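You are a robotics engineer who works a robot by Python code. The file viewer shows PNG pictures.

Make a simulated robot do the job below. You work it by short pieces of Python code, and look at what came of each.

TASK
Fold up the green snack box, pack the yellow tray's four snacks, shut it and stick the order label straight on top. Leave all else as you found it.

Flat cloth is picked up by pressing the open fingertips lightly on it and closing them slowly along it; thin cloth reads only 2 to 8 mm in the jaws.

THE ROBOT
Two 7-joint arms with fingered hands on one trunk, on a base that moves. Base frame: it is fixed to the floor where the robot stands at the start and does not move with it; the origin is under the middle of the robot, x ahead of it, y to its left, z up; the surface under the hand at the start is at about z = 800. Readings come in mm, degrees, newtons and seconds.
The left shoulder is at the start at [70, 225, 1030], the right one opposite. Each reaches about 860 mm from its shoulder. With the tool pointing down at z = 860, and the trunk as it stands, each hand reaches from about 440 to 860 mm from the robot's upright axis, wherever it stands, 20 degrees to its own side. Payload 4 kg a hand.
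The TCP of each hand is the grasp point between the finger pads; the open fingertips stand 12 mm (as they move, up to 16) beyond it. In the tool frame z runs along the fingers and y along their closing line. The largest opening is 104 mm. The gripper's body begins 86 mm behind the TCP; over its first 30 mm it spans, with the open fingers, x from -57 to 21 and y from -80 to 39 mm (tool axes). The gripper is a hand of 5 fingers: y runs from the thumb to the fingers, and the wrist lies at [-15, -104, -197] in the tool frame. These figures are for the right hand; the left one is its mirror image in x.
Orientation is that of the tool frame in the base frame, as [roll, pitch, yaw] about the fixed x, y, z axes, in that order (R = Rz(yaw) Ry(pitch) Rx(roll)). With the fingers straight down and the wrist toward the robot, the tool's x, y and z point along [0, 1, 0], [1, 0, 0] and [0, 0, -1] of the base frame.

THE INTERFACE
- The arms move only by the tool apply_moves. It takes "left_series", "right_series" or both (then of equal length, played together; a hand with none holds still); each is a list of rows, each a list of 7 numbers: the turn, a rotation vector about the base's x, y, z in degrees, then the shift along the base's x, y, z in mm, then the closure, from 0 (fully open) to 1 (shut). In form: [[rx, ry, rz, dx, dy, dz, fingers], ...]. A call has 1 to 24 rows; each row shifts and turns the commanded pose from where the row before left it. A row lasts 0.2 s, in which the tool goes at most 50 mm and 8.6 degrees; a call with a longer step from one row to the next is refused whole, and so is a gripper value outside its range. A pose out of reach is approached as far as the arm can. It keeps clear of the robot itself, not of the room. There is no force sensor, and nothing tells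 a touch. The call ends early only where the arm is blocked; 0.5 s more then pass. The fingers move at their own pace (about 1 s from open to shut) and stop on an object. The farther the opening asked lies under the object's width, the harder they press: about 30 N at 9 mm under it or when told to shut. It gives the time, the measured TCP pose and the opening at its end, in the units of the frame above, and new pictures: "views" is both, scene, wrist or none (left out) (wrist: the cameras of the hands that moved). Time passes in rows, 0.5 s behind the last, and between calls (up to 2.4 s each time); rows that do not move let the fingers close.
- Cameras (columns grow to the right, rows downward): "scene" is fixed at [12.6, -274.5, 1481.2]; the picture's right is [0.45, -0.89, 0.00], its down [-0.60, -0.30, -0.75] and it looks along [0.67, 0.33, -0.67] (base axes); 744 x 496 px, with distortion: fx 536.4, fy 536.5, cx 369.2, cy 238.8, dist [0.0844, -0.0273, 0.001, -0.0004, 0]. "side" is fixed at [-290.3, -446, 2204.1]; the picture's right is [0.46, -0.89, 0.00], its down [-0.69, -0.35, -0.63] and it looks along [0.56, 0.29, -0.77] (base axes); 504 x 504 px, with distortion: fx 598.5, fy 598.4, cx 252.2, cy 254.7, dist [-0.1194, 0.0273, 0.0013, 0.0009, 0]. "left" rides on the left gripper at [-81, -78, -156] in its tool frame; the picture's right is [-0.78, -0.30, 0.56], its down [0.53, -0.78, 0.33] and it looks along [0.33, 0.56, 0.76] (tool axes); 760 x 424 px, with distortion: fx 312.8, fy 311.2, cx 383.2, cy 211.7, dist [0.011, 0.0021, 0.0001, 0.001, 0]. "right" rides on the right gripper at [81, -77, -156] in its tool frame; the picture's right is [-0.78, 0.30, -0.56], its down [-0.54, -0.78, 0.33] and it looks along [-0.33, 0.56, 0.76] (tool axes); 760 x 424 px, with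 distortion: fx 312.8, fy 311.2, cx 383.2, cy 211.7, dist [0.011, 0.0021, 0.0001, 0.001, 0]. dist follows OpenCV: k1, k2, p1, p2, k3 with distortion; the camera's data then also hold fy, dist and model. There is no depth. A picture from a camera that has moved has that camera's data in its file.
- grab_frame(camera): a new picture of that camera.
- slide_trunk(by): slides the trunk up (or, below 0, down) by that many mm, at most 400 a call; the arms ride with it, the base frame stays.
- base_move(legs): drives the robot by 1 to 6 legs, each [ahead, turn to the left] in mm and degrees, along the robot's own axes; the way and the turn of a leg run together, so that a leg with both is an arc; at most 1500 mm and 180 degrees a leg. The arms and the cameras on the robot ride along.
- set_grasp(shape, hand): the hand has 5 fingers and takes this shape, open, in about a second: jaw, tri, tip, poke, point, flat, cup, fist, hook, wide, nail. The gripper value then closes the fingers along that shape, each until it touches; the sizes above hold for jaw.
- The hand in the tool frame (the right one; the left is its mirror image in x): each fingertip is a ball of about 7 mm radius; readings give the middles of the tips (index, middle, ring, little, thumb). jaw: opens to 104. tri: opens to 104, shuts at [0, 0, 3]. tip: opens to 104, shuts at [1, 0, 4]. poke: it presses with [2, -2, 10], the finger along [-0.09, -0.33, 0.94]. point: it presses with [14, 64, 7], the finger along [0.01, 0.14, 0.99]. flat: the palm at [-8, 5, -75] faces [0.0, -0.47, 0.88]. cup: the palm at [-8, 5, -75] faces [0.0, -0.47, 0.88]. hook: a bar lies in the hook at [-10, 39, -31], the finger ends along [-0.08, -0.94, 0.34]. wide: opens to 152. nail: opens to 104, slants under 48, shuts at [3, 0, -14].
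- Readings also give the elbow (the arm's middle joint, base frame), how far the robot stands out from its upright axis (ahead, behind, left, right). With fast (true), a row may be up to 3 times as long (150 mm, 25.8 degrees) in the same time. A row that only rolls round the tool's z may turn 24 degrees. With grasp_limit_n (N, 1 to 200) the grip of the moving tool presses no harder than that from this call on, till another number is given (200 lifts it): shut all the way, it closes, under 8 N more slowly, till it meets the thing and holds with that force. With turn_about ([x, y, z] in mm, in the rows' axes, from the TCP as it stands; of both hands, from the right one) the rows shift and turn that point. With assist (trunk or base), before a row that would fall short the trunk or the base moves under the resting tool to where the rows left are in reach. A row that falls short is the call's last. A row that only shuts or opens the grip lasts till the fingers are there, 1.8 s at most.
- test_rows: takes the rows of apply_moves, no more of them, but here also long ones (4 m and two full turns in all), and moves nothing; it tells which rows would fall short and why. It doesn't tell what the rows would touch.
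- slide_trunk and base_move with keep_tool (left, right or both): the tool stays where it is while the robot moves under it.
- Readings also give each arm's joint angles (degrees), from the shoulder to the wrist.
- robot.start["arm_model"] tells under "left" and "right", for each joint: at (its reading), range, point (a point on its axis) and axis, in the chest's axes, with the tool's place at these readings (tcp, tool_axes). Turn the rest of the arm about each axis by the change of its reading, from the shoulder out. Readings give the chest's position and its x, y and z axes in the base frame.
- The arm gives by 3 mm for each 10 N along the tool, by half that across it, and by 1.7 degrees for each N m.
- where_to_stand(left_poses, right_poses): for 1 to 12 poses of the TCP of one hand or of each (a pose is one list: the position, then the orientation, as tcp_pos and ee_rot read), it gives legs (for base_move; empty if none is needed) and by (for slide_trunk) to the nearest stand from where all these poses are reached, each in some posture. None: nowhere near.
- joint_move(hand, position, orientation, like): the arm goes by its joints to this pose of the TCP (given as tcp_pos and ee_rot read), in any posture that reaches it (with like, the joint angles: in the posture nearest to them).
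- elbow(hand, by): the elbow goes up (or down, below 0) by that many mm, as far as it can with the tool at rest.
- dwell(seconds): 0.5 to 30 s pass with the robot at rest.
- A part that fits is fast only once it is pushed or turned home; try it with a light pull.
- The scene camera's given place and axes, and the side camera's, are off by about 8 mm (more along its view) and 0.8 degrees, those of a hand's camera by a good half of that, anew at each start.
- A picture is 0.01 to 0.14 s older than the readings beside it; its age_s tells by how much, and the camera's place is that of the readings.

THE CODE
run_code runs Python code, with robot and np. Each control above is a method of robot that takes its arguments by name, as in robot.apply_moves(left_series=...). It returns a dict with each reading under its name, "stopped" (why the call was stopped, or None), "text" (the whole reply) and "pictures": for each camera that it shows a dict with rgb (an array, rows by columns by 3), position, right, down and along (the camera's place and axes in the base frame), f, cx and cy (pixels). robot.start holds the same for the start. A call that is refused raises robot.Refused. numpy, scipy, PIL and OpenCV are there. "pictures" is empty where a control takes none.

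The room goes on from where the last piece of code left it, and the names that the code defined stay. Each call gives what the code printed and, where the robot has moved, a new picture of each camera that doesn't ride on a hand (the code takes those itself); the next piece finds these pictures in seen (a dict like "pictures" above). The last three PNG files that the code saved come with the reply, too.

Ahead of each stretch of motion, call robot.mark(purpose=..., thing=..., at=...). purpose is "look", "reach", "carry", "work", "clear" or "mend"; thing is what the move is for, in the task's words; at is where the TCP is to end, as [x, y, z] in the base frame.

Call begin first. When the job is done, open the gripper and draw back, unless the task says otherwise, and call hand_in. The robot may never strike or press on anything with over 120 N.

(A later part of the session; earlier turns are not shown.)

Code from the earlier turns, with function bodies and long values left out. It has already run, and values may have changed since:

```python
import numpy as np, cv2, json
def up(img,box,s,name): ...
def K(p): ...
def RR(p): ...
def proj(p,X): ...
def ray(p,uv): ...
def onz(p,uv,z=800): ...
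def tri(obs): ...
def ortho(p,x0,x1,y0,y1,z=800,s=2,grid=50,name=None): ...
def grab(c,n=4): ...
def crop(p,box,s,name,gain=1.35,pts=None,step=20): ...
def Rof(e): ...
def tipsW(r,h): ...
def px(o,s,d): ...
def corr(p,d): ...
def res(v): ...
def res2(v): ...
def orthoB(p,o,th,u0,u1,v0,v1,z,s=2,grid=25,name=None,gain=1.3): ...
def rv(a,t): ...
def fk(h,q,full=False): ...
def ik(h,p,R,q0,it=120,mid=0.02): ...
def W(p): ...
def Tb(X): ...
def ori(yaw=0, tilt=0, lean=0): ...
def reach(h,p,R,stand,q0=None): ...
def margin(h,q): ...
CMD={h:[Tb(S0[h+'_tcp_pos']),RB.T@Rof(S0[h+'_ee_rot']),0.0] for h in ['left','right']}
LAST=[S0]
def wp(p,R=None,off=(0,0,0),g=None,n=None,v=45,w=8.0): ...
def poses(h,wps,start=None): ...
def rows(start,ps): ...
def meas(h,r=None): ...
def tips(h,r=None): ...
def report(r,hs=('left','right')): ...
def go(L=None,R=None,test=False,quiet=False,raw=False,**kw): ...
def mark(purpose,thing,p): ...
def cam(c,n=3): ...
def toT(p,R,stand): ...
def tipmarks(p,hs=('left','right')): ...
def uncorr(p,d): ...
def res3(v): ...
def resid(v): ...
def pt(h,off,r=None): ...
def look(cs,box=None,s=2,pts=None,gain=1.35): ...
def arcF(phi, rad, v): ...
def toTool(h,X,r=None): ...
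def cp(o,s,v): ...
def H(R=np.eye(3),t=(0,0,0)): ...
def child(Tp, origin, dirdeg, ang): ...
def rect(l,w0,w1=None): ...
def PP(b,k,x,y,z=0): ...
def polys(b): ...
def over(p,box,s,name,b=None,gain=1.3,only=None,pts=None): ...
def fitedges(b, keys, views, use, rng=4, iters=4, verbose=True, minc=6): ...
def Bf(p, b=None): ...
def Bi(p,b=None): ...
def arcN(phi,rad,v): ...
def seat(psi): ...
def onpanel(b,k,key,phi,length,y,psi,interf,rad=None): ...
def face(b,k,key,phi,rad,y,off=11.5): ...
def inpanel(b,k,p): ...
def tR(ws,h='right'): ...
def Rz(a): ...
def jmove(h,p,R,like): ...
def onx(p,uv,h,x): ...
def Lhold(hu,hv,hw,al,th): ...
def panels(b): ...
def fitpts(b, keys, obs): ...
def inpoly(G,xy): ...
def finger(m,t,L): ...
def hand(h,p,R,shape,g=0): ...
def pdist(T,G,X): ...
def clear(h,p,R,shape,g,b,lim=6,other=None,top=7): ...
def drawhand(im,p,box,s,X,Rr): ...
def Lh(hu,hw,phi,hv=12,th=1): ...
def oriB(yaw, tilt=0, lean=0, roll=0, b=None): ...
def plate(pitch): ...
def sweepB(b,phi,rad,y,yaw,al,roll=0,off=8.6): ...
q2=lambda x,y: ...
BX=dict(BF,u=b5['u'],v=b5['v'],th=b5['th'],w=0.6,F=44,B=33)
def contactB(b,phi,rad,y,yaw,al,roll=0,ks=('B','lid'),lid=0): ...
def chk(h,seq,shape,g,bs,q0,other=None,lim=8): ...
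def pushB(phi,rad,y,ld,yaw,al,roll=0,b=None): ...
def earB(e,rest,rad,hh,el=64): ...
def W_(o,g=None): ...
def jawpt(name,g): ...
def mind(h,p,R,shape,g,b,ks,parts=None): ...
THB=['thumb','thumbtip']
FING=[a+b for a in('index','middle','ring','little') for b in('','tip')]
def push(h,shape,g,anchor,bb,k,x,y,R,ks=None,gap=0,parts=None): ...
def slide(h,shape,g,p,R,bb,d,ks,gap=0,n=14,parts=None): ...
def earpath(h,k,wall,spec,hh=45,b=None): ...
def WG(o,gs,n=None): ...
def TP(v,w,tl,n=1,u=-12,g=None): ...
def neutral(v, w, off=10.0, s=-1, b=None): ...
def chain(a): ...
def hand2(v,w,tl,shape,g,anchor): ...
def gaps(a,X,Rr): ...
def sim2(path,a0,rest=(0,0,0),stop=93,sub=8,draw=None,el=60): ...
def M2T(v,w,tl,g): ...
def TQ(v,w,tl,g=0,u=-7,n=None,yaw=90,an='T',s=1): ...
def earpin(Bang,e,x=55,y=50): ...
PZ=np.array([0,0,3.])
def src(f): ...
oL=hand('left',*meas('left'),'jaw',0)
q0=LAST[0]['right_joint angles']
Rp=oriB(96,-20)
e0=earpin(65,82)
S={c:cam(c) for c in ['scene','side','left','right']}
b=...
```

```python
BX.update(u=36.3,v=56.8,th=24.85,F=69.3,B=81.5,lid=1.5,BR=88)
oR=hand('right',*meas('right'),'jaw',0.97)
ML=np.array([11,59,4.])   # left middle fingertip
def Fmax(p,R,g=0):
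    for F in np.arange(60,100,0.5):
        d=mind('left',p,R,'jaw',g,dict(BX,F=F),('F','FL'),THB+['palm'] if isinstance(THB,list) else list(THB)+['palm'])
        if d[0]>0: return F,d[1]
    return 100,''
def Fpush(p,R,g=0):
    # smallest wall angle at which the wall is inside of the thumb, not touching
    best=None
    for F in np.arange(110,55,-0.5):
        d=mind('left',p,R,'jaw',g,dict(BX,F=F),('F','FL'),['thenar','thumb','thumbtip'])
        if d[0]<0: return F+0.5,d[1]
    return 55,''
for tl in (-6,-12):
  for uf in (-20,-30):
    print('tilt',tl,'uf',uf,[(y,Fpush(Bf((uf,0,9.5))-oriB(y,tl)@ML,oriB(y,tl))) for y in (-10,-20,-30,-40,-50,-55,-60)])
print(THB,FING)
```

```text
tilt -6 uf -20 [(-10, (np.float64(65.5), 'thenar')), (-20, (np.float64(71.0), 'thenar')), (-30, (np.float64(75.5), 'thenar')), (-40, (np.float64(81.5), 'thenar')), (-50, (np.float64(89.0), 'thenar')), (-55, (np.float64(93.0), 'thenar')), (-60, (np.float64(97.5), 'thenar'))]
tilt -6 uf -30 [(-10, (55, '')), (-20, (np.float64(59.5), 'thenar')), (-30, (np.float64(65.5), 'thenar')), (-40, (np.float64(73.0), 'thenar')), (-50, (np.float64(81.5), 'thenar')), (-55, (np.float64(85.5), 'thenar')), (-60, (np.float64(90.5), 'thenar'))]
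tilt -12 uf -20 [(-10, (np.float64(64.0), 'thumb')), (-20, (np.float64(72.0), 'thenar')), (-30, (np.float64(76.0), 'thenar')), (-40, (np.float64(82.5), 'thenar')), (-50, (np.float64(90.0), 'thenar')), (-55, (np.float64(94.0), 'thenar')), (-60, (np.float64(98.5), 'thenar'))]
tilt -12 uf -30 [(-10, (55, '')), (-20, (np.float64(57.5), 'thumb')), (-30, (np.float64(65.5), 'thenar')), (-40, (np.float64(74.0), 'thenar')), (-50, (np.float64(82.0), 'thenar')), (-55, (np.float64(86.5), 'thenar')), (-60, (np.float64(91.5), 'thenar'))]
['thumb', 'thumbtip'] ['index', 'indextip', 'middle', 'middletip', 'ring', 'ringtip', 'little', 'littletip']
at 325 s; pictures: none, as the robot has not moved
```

```python
def LM(u,v,w,yaw,tl=-10,g=0,n=None): return wp(Bf((u,v,w)),oriB(yaw,tl),off=jawpt('M',g)*[-1,1,1],g=g,n=n,v=48,w=8.4)
print(Bi(tips('left')).round(1))
pathL=[LM(20,-8,45,-85,-4),LM(5,-2,80,-72,-10),LM(-28,12,85,-45,-12),LM(-31,15,60,-27,-11),LM(-31,15,12,-27),LM(-31,15,3,-27)]
ps=poses('left',pathL)
chk('left',[(p,R) for p,R,g in ps],'jaw',0,[BX]*len(ps),LAST[0]['left_joint angles'],other=oR,lim=10)
ps2=poses('left',[LM(-31,15,9,-58)],start=ps[-1])
chk('left',[(p,R) for p,R,g in ps2],'jaw',0,[dict(BX,F=f) for f in (69,75,82,89)],LAST[0]['left_joint angles'],other=oR,lim=10)
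r=robot.test_rows(left_series=rows(CMD['left'],ps+ps2)); print(r['text'][:300])
```

```text
[[  9.3 -11.4  10.3]
 [ 26.  -12.4   9.9]
 [ 41.8 -13.9  12.2]
 [ 57.5 -10.1  32. ]
 [ 13.7 102.8   9. ]]
[ 9. 49. 26.] q [52, 34, -52, 86, 84, -76, -48] 0.0 0.0 
[ 4. 49. 53.] q [54, 35, -52, 90, 82, -78, -41] 0.0 0.0 
[-10.  50.  74.] q [56, 36, -53, 97, 78, -80, -28] 0.0 0.0 
[-23.  49.  94.] q [58, 37, -54, 102, 75, -83, -17] 0.0 0.0 
[-37.  49.  96.] q [57, 38, -54, 107, 72, -83, -7] 0.0 0.0 
[-51.  48.  98.] q [56, 39, -54, 112, 68, -84, 3] 0.0 0.0 
[-64.  46.  99.] q [55, 40, -54, 116, 65, -86, 13] 0.0 0.0 
[-76.  44. 101.] q [55, 40, -55, 119, 61, -89, 22] 0.0 0.0 
[-80.  40.  93.] q [54, 39, -55, 121, 57, -89, 29] 0.0 0.0 
[-84.  36.  84.] q [52, 38, -56, 122, 53, -91, 36] 0.0 0.0 
[-87.  31.  75.] q [51, 37, -57, 123, 48, -92, 43] 0.0 0.0 
[-87.  31.  51.] q [48, 38, -59, 122, 45, -89, 43] 0.0 0.0 
[-87.  31.  26.] q [46, 38, -61, 121, 41, -85, 42] 0.0 0.0 middletip/base:2 indextip/base:3 middletip/table:5 ringtip/base:6 thenar/F:6 indextip/table:6 thumb/F:9
[-87.  31.  17.] q [45, 38, -61, 121, 40, -84, 42] 0.1 0.0 middletip/base:-7 indextip/base:-6 middletip/table:-4 ringtip/base:-3 indextip/table:-3 ringtip/table:0 thenar/F:1
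[-84.  39.  19.] q [41, 39, -55, 120, 44, -83, 30] 0.1 0.0 middletip/base:-6 indextip/base:-5 middletip/table:-3 ringtip/base:-2 thenar/F:-2 indextip/table:-2 ringtip/table:1
[-81.  46.  20.] q [42, 40, -55, 118, 49, -80, 21] 0.0 0.0 middletip/base:-4 indextip/base:-3 thenar/F:-1 middletip/table:-1 ringtip/base:0 indextip/table:0 thumb/F:3
[-76.  52.  22.] q [44, 42, -55, 116, 55, -77, 11] 0.0 0.0 middletip/base:-3 indextip/base:-2 thenar/F:0 middletip/table:0 ringtip/base:1 indextip/table:1 thumb/F:4
[-71.  58.  23.] q [45, 43, -55, 114, 61, -76, 1] 0.0 0.0 middletip/base:-1 indextip/base:0 thenar/F:1 middletip/table:2 ringtip/base:3 indextip/table:3 thumb/F:4
every row is in reach
left fingertips at the last pose, as now bent (base frame): [[484.0, 71.0, 813.0], [499.0, 80.0, 812.0], [513.0, 87.0, 814.0], [527.0, 96.0, 835.0], [426.0, 168.0, 835.0]]
at 327 s; pictures: scene, side
```

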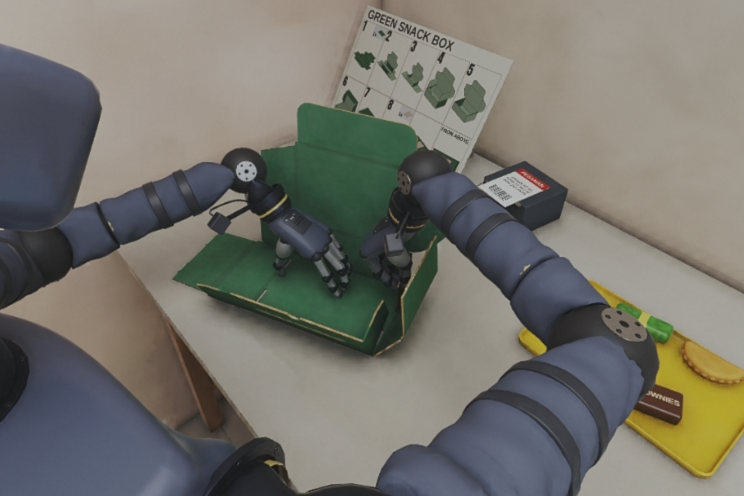

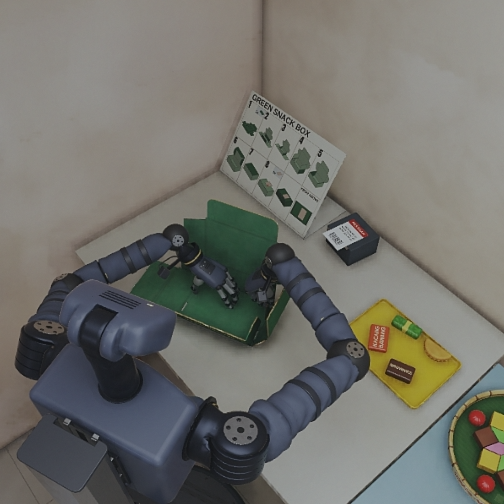

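```python
mark('mend','green snack box front wall (hold upright, base pressed)',Bf((-71,58,12)))
pathL=[LM(20,-8,45,-85,-4),LM(5,-2,78,-72,-10),LM(-28,12,82,-45,-12),LM(-32,15,58,-27,-11),LM(-32,15,14,-27,-11),LM(-32,15,0,-27,-11,n=2),LM(-32,15,-1,-56,-11,n=5)]
r=go(L=pathL)
report(r,('right',))
S={c:cam(c) for c in ['scene','side','left','right']}
b=fitedges(dict(BX,F=86),['u','v','th','F','B','lid'],[S['scene'],S['right'],S['side']],['F','FL','lid','WL','WR','T','L','Li'],rng=5)
over(S['left'],(0,0,760,424),2,'a.png',b=b,gain=1.5)
over(S['scene'],(160,60,480,370),4,'b.png',b=b)
over(S['right'],(0,0,760,424),2,'c.png',b=b,gain=1.5)
```

```text
t331.8 left tcp [-52.6  76.5  22.9] err [ 1.1 -0.6  8.7] rot [-0.4 -2.   0.3] w 99.5 q [48, 44, -61, 115, 59, -72, 7] elb [-363.  300.  194.] chest 1150.5
    tips [[-7.0, 42.9, 11.1], [2.2, 56.3, 9.3], [-103.6, 106.4, 30.5]] tool [[-5.6, 57.5, 2.7], [10.6, 58.8, 4.5], [-0.4, -59.6, 1.8]]
t331.8 right tcp [111.6 -36.2  62.6] err [0.4 0.3 0.7] rot [0.5 0.2 0.1] w 0.1 q [75, 22, -79, 81, 81, -76, -39] elb [  47. -369.  271.] chest 1150.5
    tips [[105.8, -35.0, 56.4], [119.4, -26.8, 59.1], [116.0, -43.4, 62.7]] tool [[5.2, 5.5, 4.1], [-10.8, 6.0, 2.8], [-0.5, -7.9, 2.8]]
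{'u': 37.7, 'v': 55.4, 'th': 24.9, 'F': 84.5, 'B': 82.4, 'lid': 0.6} n 517 med 0.48
at 332 s; pictures: scene, side, a.png, b.png, c.png
```

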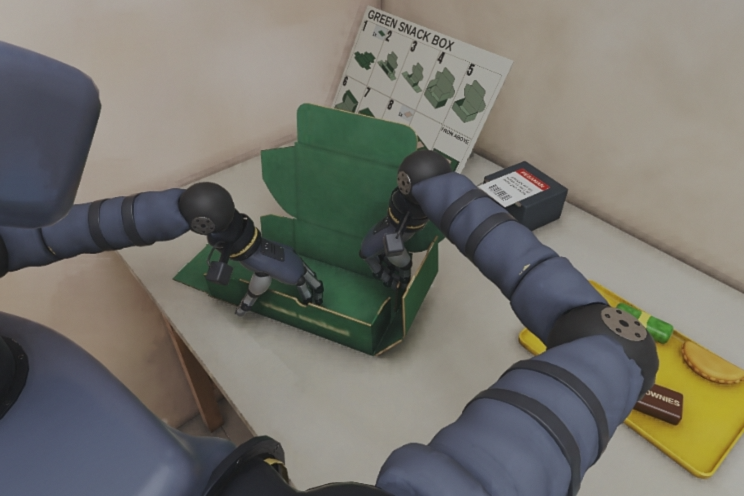

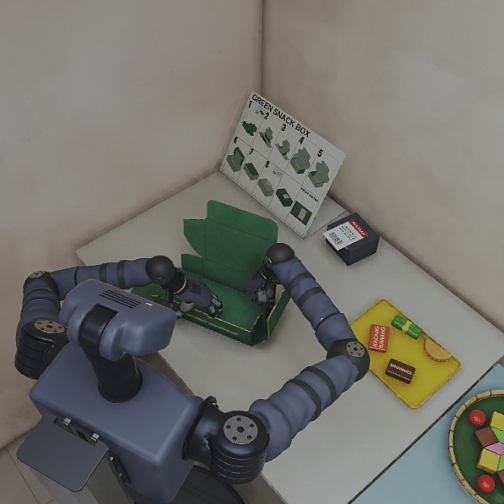

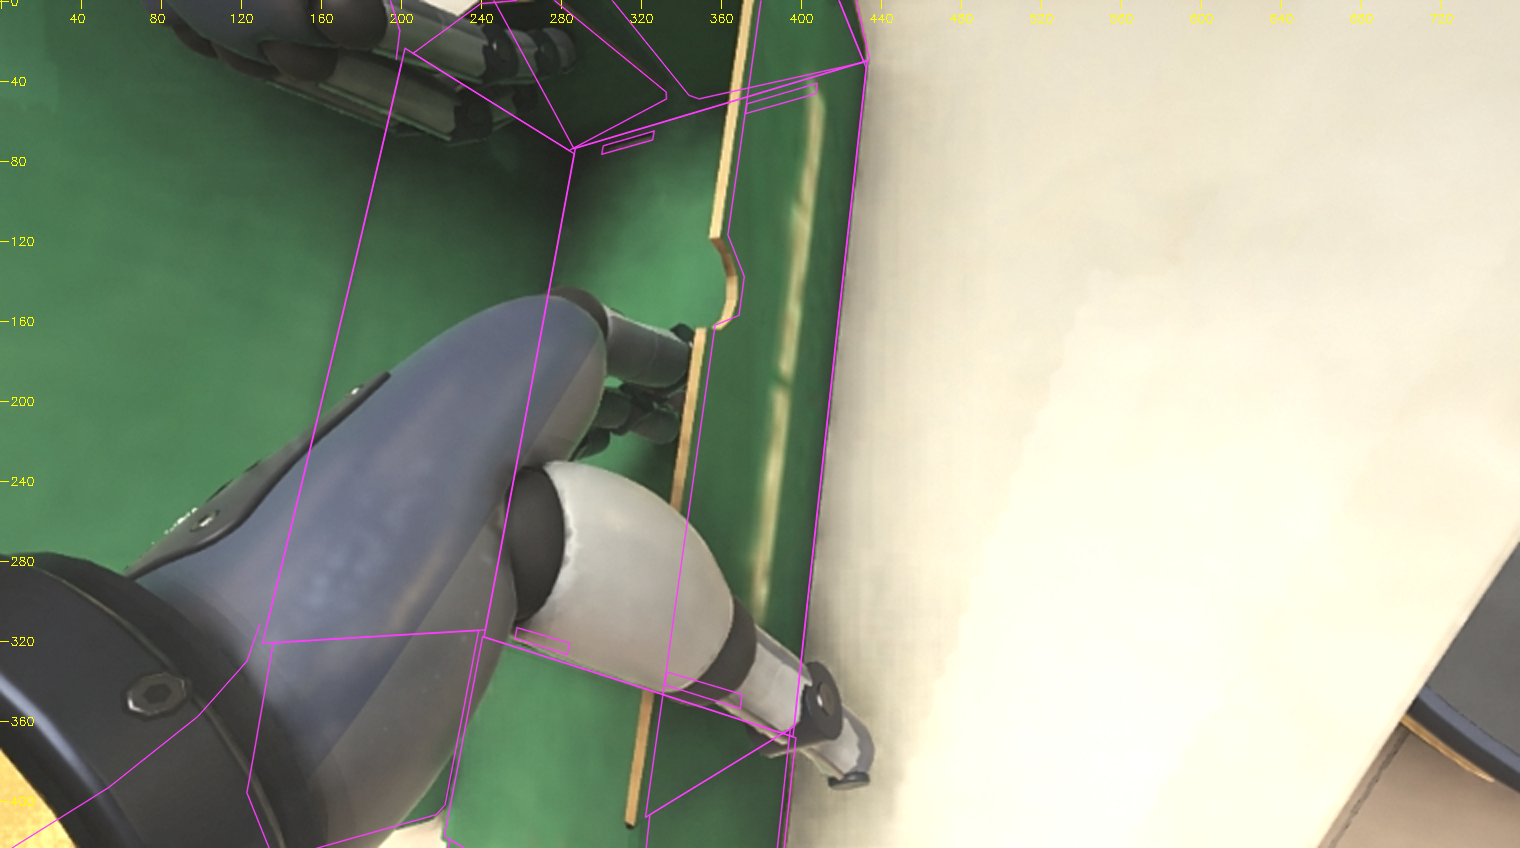

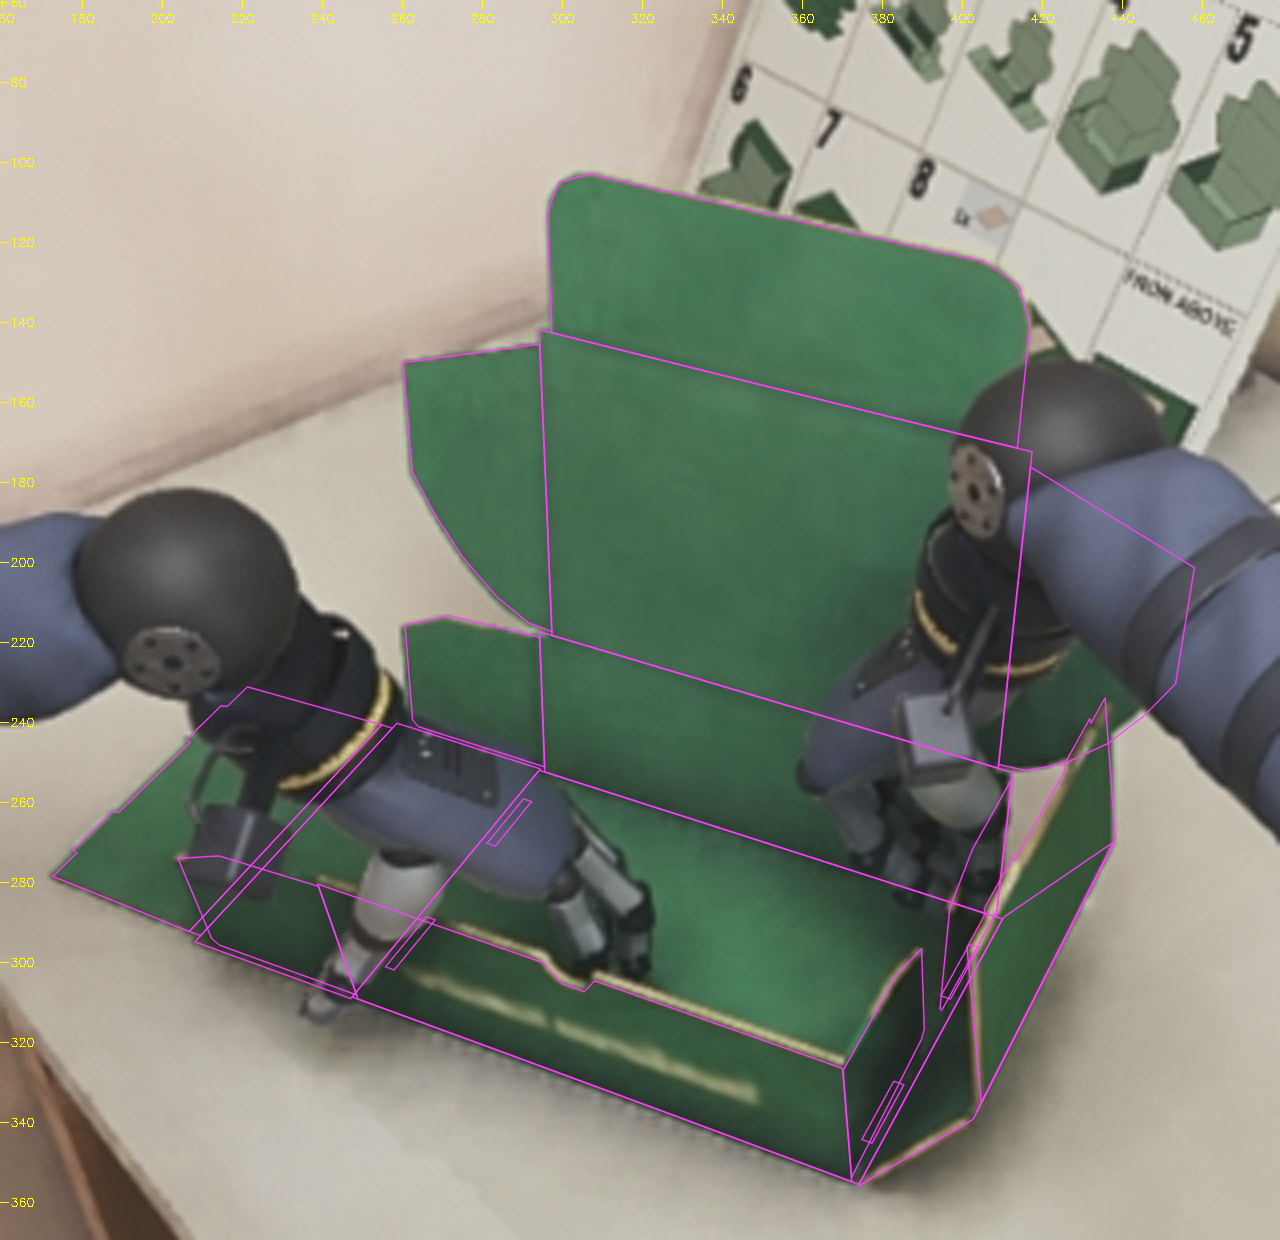

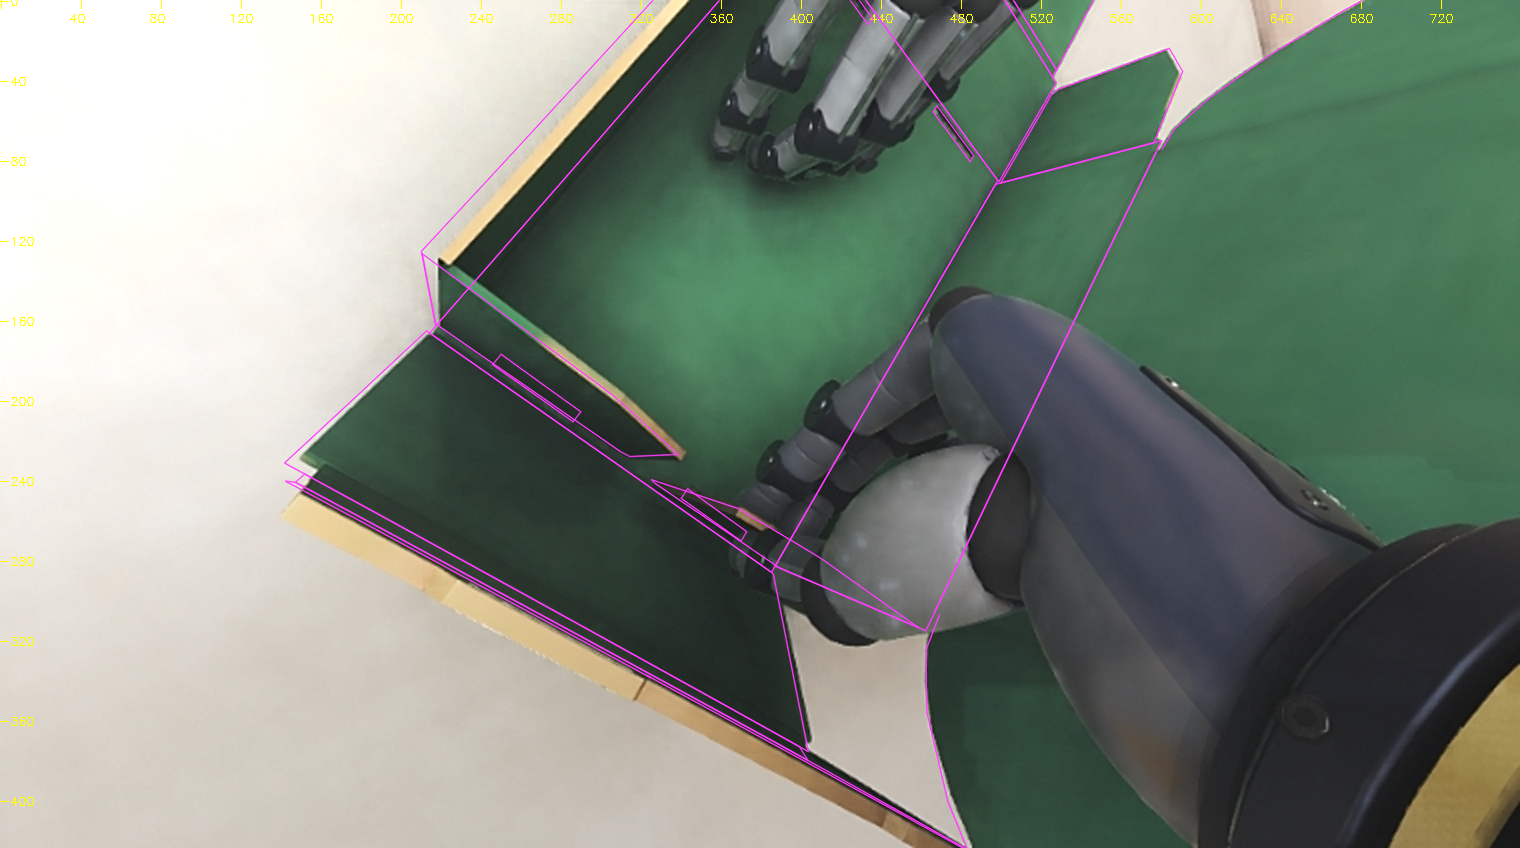

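```python
BX.update(u=37.4,v=55.7,th=24.9,F=88,B=82,lid=0.8)
ee=CMD['right'][0]+CMD['right'][1]@PZ
d=earpin(80,88)-earpin(82,88)
mark('clear','green snack box back ear',ee+d)
r=go(R=[wp(ee+d,None,off=PZ,n=1),wp(ee+d,None,off=PZ,g=0.8,n=1)])
S={c:cam(c) for c in ['scene','side','left','right']}
b=fitedges(dict(BX,B=79),['B','lid'],[S['scene'],S['right'],S['side']],['BL','lid','WL','WR','T'],rng=6)
over(S['scene'],(160,60,480,370),4,'b.png',b=b)
over(S['right'],(0,0,760,424),2,'c.png',b=b,gain=1.5)
```

```text
t333.3 right tcp [114.5 -36.8  63.8] err [ 1.5 -1.2  0.3] rot [0.2 0.2 0. ] w 19.7 q [75, 22, -79, 80, 82, -76, -39] elb [  49. -368.  274.] chest 1150.5
    tips [[103.9, -25.8, 54.2], [117.5, -18.1, 55.9], [123.0, -52.6, 66.7]] tool [[5.2, 16.9, 3.5], [-10.5, 17.3, 3.3], [-0.4, -17.8, 3.4]]
{'B': 77.3, 'lid': 0.2} n 305 med 0.49
at 333 s; pictures: scene, side, b.png, c.png
```

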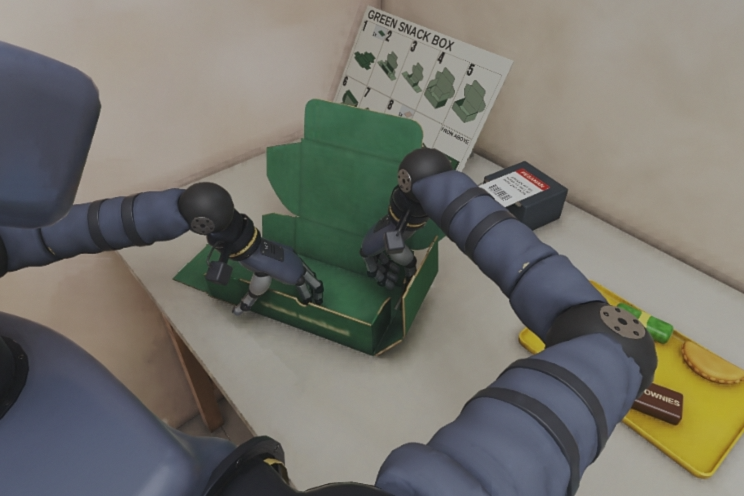

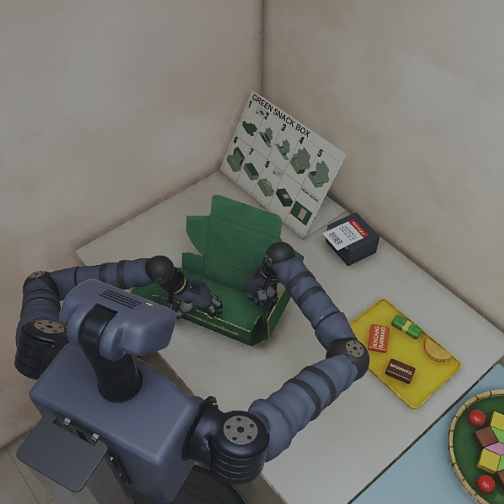

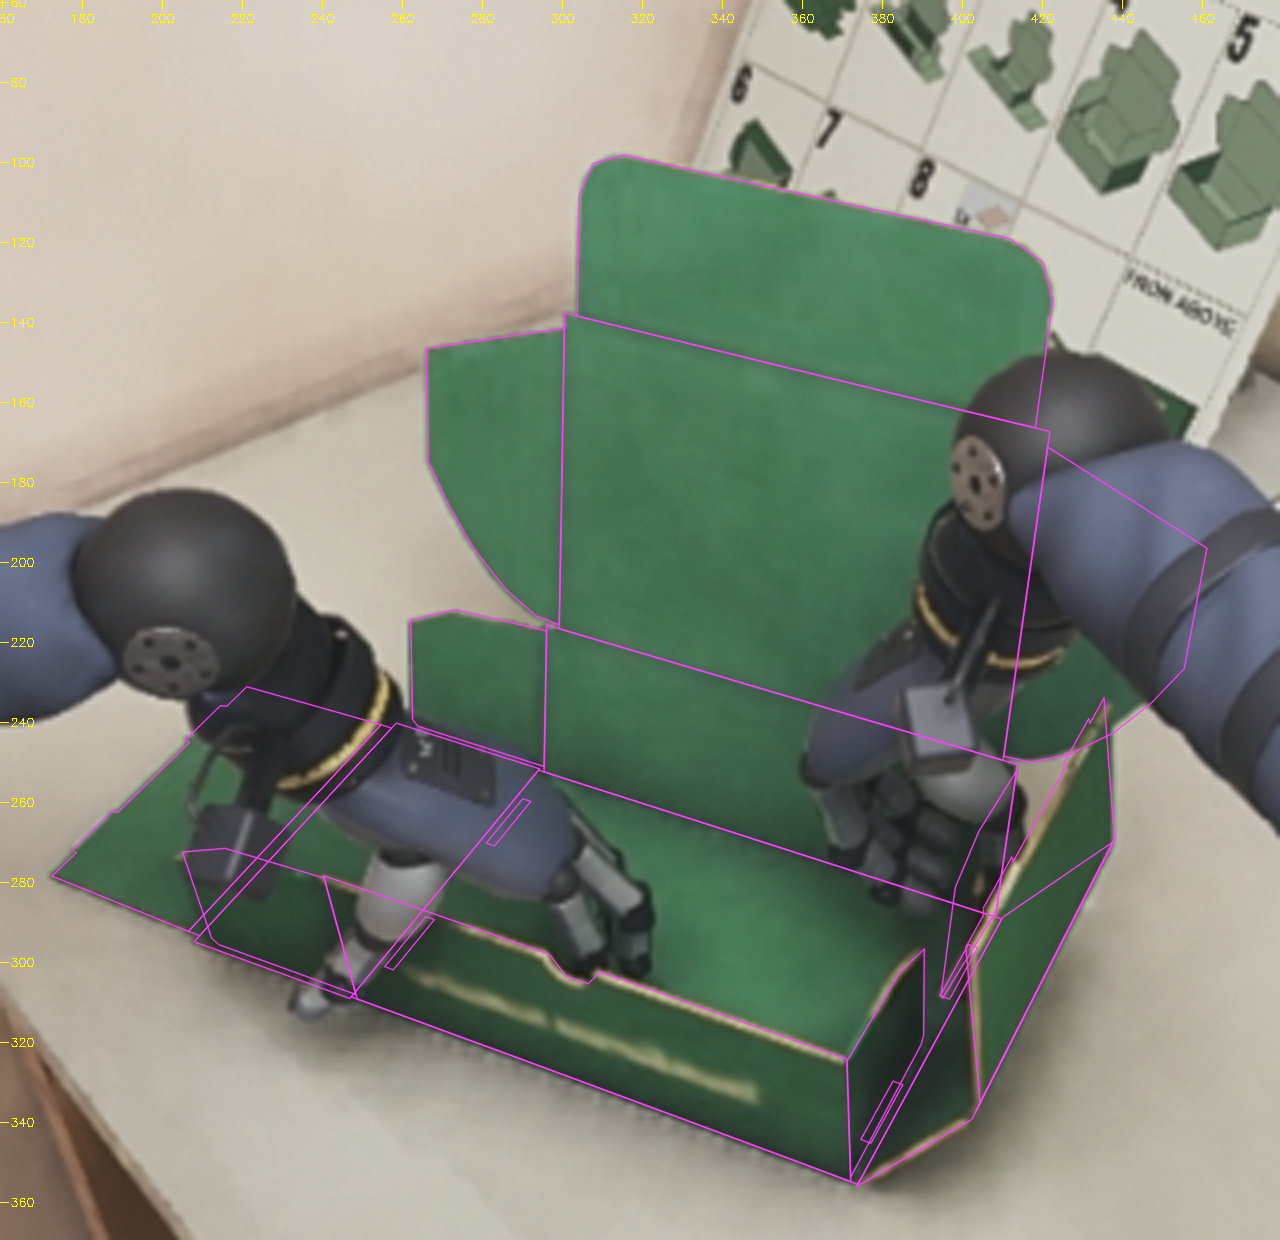

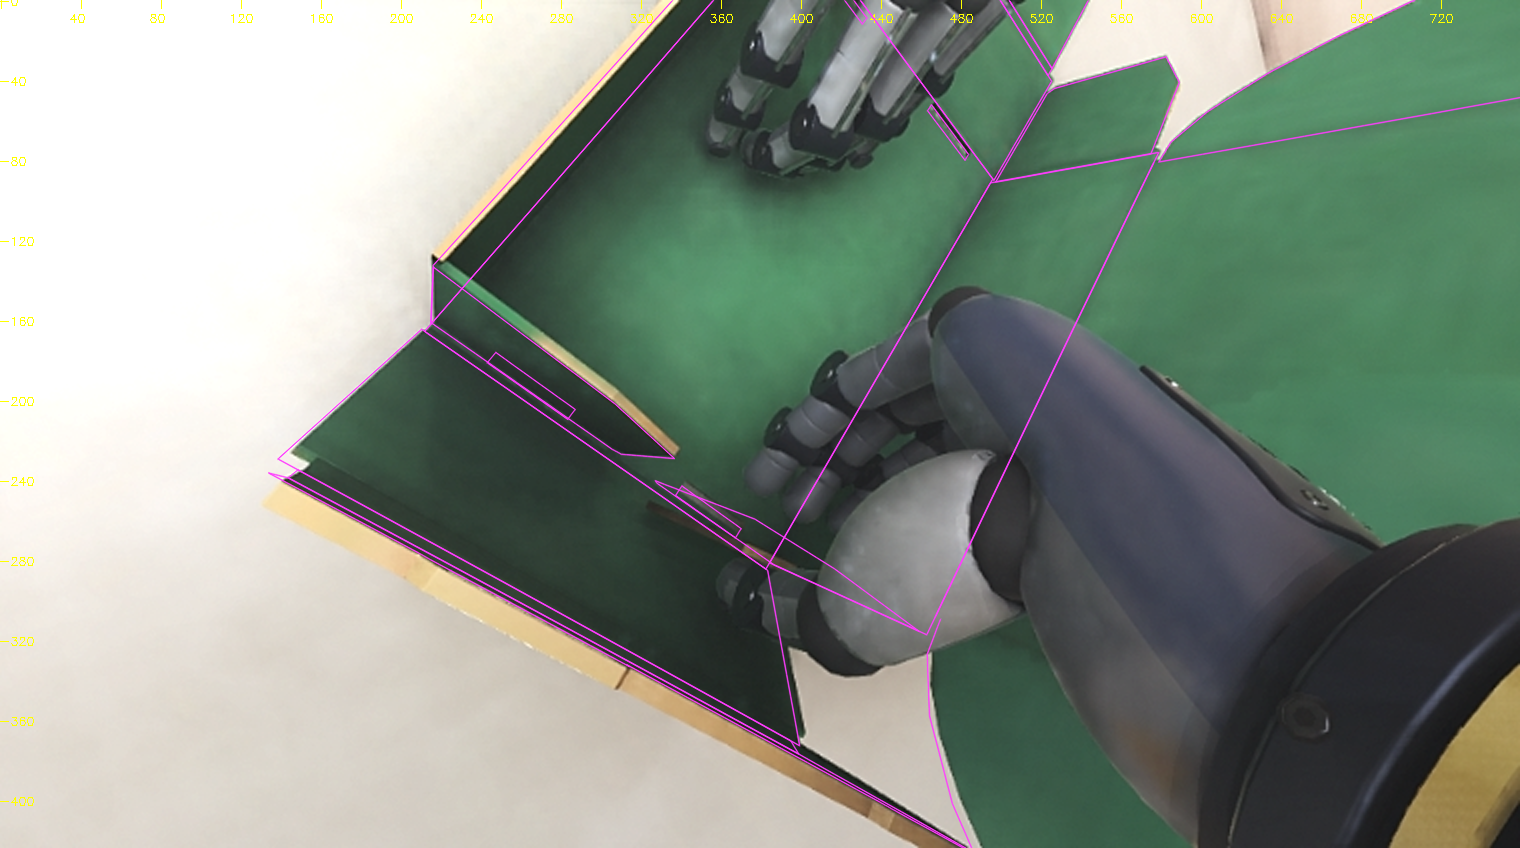

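```python
S={c:cam(c) for c in ['scene','side','left','right']}
b=fitedges(dict(BX,B=77),['B','lid'],[S['scene'],S['right'],S['side']],['BL','lid','WL','WR','T'],rng=4)
b=fitedges(dict(BX,B=77,lid=0.5),['B'],[S['scene'],S['right'],S['side']],['BL','lid','WL','WR','T'],rng=4)
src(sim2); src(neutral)
try:
    import mujoco; print('mujoco',mujoco.__version__)
except Exception as e: print(e)
crop(S['right'],(280,200,480,340),7,'a.png',gain=2.0)
```

```text
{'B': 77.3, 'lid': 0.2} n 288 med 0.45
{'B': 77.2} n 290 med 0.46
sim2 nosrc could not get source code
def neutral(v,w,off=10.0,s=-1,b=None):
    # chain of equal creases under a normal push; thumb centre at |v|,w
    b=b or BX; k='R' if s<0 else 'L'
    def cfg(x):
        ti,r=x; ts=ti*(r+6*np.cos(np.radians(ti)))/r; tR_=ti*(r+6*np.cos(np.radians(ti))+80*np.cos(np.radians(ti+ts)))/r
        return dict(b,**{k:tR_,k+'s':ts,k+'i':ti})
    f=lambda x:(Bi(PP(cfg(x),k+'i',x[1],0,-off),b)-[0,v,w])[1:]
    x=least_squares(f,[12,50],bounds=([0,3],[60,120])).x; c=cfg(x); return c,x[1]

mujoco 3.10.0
at 333 s; pictures: a.png
```

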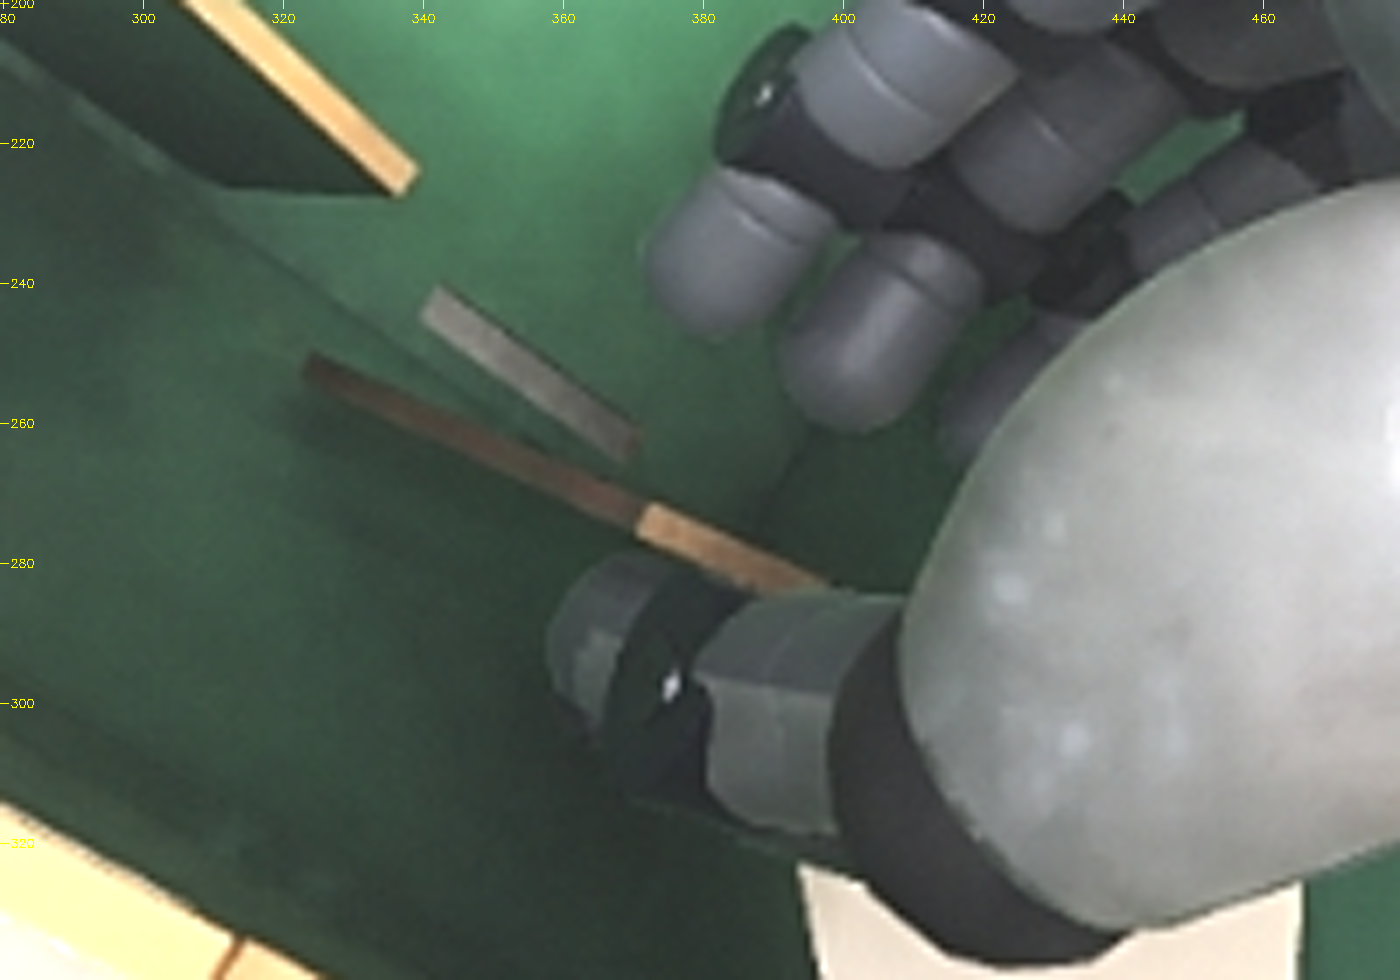

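```python
ee=CMD['right'][0]+CMD['right'][1]@PZ
d=earpin(79.0,88)-earpin(77.2,88)
mark('mend','green snack box back wall (set upright by its ear)',ee+d)
r=go(R=[wp(ee,None,off=PZ,g=1,n=1),wp(ee+d,None,off=PZ,n=2)],grasp_limit_n=8)
S={c:cam(c) for c in ['scene','side','right']}
b=fitedges(dict(BX,B=79,lid=0.5),['B'],[S['scene'],S['right'],S['side']],['BL','lid','WL','WR','T'],rng=4)
```

```text
t334.9 right tcp [111.5 -36.3  62.9] err [0.1 0.2 0.7] rot [0.5 0.1 0.3] w 0.0 q [75, 22, -79, 81, 81, -76, -39] elb [  47. -368.  274.] chest 1150.6
    tips [[104.5, -34.1, 56.0], [118.5, -25.5, 57.5], [114.7, -42.8, 61.7]] tool [[5.8, 7.1, 4.2], [-10.7, 8.1, 4.1], [0.3, -6.4, 3.5]]
{'B': 78.1} n 291 med 0.26
at 335 s; pictures: scene, side
```

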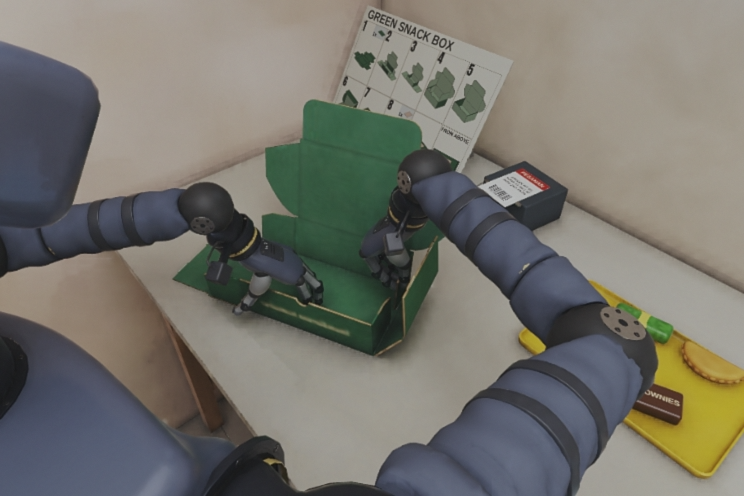

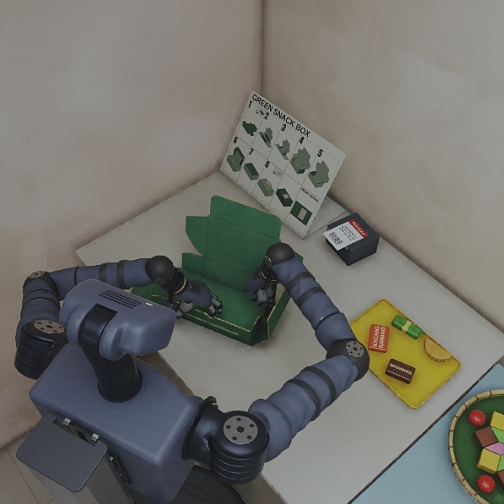

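```python
BX.update(B=78.5,lid=0.5,BR=83,R=56,Rs=21,Ri=21)
oL=hand('left',*meas('left'),'jaw',0)
ee=CMD['right'][0]+CMD['right'][1]@PZ
d=earpin(79.0,88)-earpin(78.1,88)
relR=[wp(ee+d,None,off=PZ,n=1),wp(ee+d,None,off=PZ,g=0.8,n=1)]
e1=Bi(ee+d); print(e1)
toclaw=[wp(Bf(e1+[-1,-1,40]),oriB(92,-20,roll=-3),off=PZ,g=0.8),wp(Bf(e1+[-8,1,84]),oriB(91,-17),off=PZ,g=0.8),
 TQ(-143,182,-6,0.75,u=12),TQ(-185,172,14,0.68,u=2),TQ(-220,135,35,0.6),TQ(-222,92,50,0.55),TQ(-198,63,58,0.55)]
ps=poses('right',relR+toclaw)
chk('right',[(p,R) for p,R,g in ps],'jaw',[g for p,R,g in ps],[BX]*len(ps),LAST[0]['right_joint angles'],other=oL,lim=8)
```

```text
[  27.66114716 -115.74958186   58.67381826]
[  27. -115.   61.] q [75, 22, -79, 81, 81, -76, -38] 0.0 0.0 thumbtip/BR:-7 middletip/BR:3 thumb/BR:3 indextip/BR:4 ringtip/BR:5
[  27. -115.   61.] q [75, 22, -79, 81, 81, -76, -38] 0.0 0.0 thumbtip/BR:2 thenar/Ri:6
[  26. -116.  101.] q [79, 21, -77, 79, 86, -81, -38] 0.0 0.0 thenar/Ri:3 thumb/Ri:3 thumbtip/Ri:6
[  20. -114.  146.] q [81, 22, -73, 79, 91, -85, -37] 0.0 0.0 
[  16. -118.  164.] q [81, 25, -70, 81, 94, -84, -37] 0.0 0.0 
[  12. -122.  183.] q [80, 28, -67, 84, 98, -82, -38] 0.0 0.0 
[   9. -135.  182.] q [76, 32, -63, 86, 101, -79, -41] 0.0 0.0 
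[   5. -148.  181.] q [72, 36, -60, 87, 105, -77, -45] 0.0 0.0 
[   2. -162.  181.] q [67, 40, -56, 88, 110, -74, -50] 0.0 0.0 
[  -1. -174.  172.] q [62, 42, -52, 88, 116, -72, -57] 0.0 0.0 
[  -4. -186.  163.] q [56, 44, -49, 86, 122, -71, -64] 0.0 0.0 
[  -7. -198.  154.] q [51, 45, -45, 84, 128, -71, -71] 0.0 0.0 
[  -7. -201.  136.] q [45, 43, -42, 80, 134, -72, -79] 0.0 0.0 
[  -7. -204.  118.] q [41, 41, -39, 75, 139, -75, -87] 0.0 0.0 
[  -7. -184.   91.] q [37, 35, -37, 69, 143, -77, -94] 0.0 0.0 indextip/Ri:-2 middletip/Ri:-2 ringtip/Ri:1 middle/Ri:2
at 335 s; pictures: none, as the robot has not moved
```

```python
mark('mend','green snack box right side wall',Bf((-7,-109,91)))
relR=[wp(ee+d,None,off=PZ,n=1),wp(ee+d,None,off=PZ,g=0.73,n=1)]
toclaw=[wp(Bf(e1+[-1,0,34]),oriB(92,-20,roll=-3),off=PZ,g=0.73),wp(Bf(e1+[-8,3,80]),oriB(91,-17),off=PZ,g=0.76),
 TQ(-143,182,-6,0.75,u=12),TQ(-185,172,14,0.68,u=2),TQ(-220,135,35,0.6),TQ(-222,92,50,0.55),TQ(-198,63,58,0.55),TQ(-170,60,57,0.55),TQ(-146,62,55,0.55),TQ(-134,64,54,0.55),TQ(-128,65,53,0.55)]
r=go(R=relR+toclaw,grasp_limit_n=12)
report(r,('left',))
S={c:cam(c) for c in ['scene','side','left','right']}
b=fitedges(dict(BX,B=78),['u','v','th','B'],[S['scene'],S['right'],S['side']],['F','BL','lid','WL','WR','T','L','Li'],rng=4)
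b.update(R=90,Rs=28,Ri=28,BR=90)
over(S['scene'],(160,60,520,370),4,'b.png',b=b)
over(S['right'],(0,0,760,424),2,'c.png',b=b,gain=1.5)
over(S['left'],(160,0,480,160),4,'a.png',b=b,gain=2)
```

```text
t340.4 right tcp [ 79.  -48.8  91.5] err [ 1.1 -0.7  0.1] rot [ 0.3 -0.1  0.2] w 46.4 q [39, 32, -42, 75, 136, -67, -89] elb [ -34. -467.  131.] chest 1149.3
    tips [[65.0, -31.9, 113.0], [79.7, -25.1, 113.2], [86.0, -63.9, 64.4]] tool [[5.4, 30.0, 4.1], [-10.8, 30.0, 4.0], [0.1, -31.7, 2.9]]
t340.4 left tcp [-52.1  76.5  24.3] err [ 1.5 -0.6 10.1] rot [-0.5 -1.9  0.3] w 101.5 q [48, 45, -61, 115, 59, -72, 7] elb [-358.  298.  193.] chest 1149.3
    tips [[-6.6, 43.0, 12.5], [2.6, 56.4, 10.7], [-105.4, 108.3, 34.6]] tool [[-5.6, 57.5, 2.7], [10.6, 58.8, 4.5], [0.1, -62.9, -0.4]]
{'u': 37.4, 'v': 56.6, 'th': 24.8, 'B': 74.5} n 684 med 0.56
at 340 s; pictures: scene, side, b.png, c.png, a.png
```

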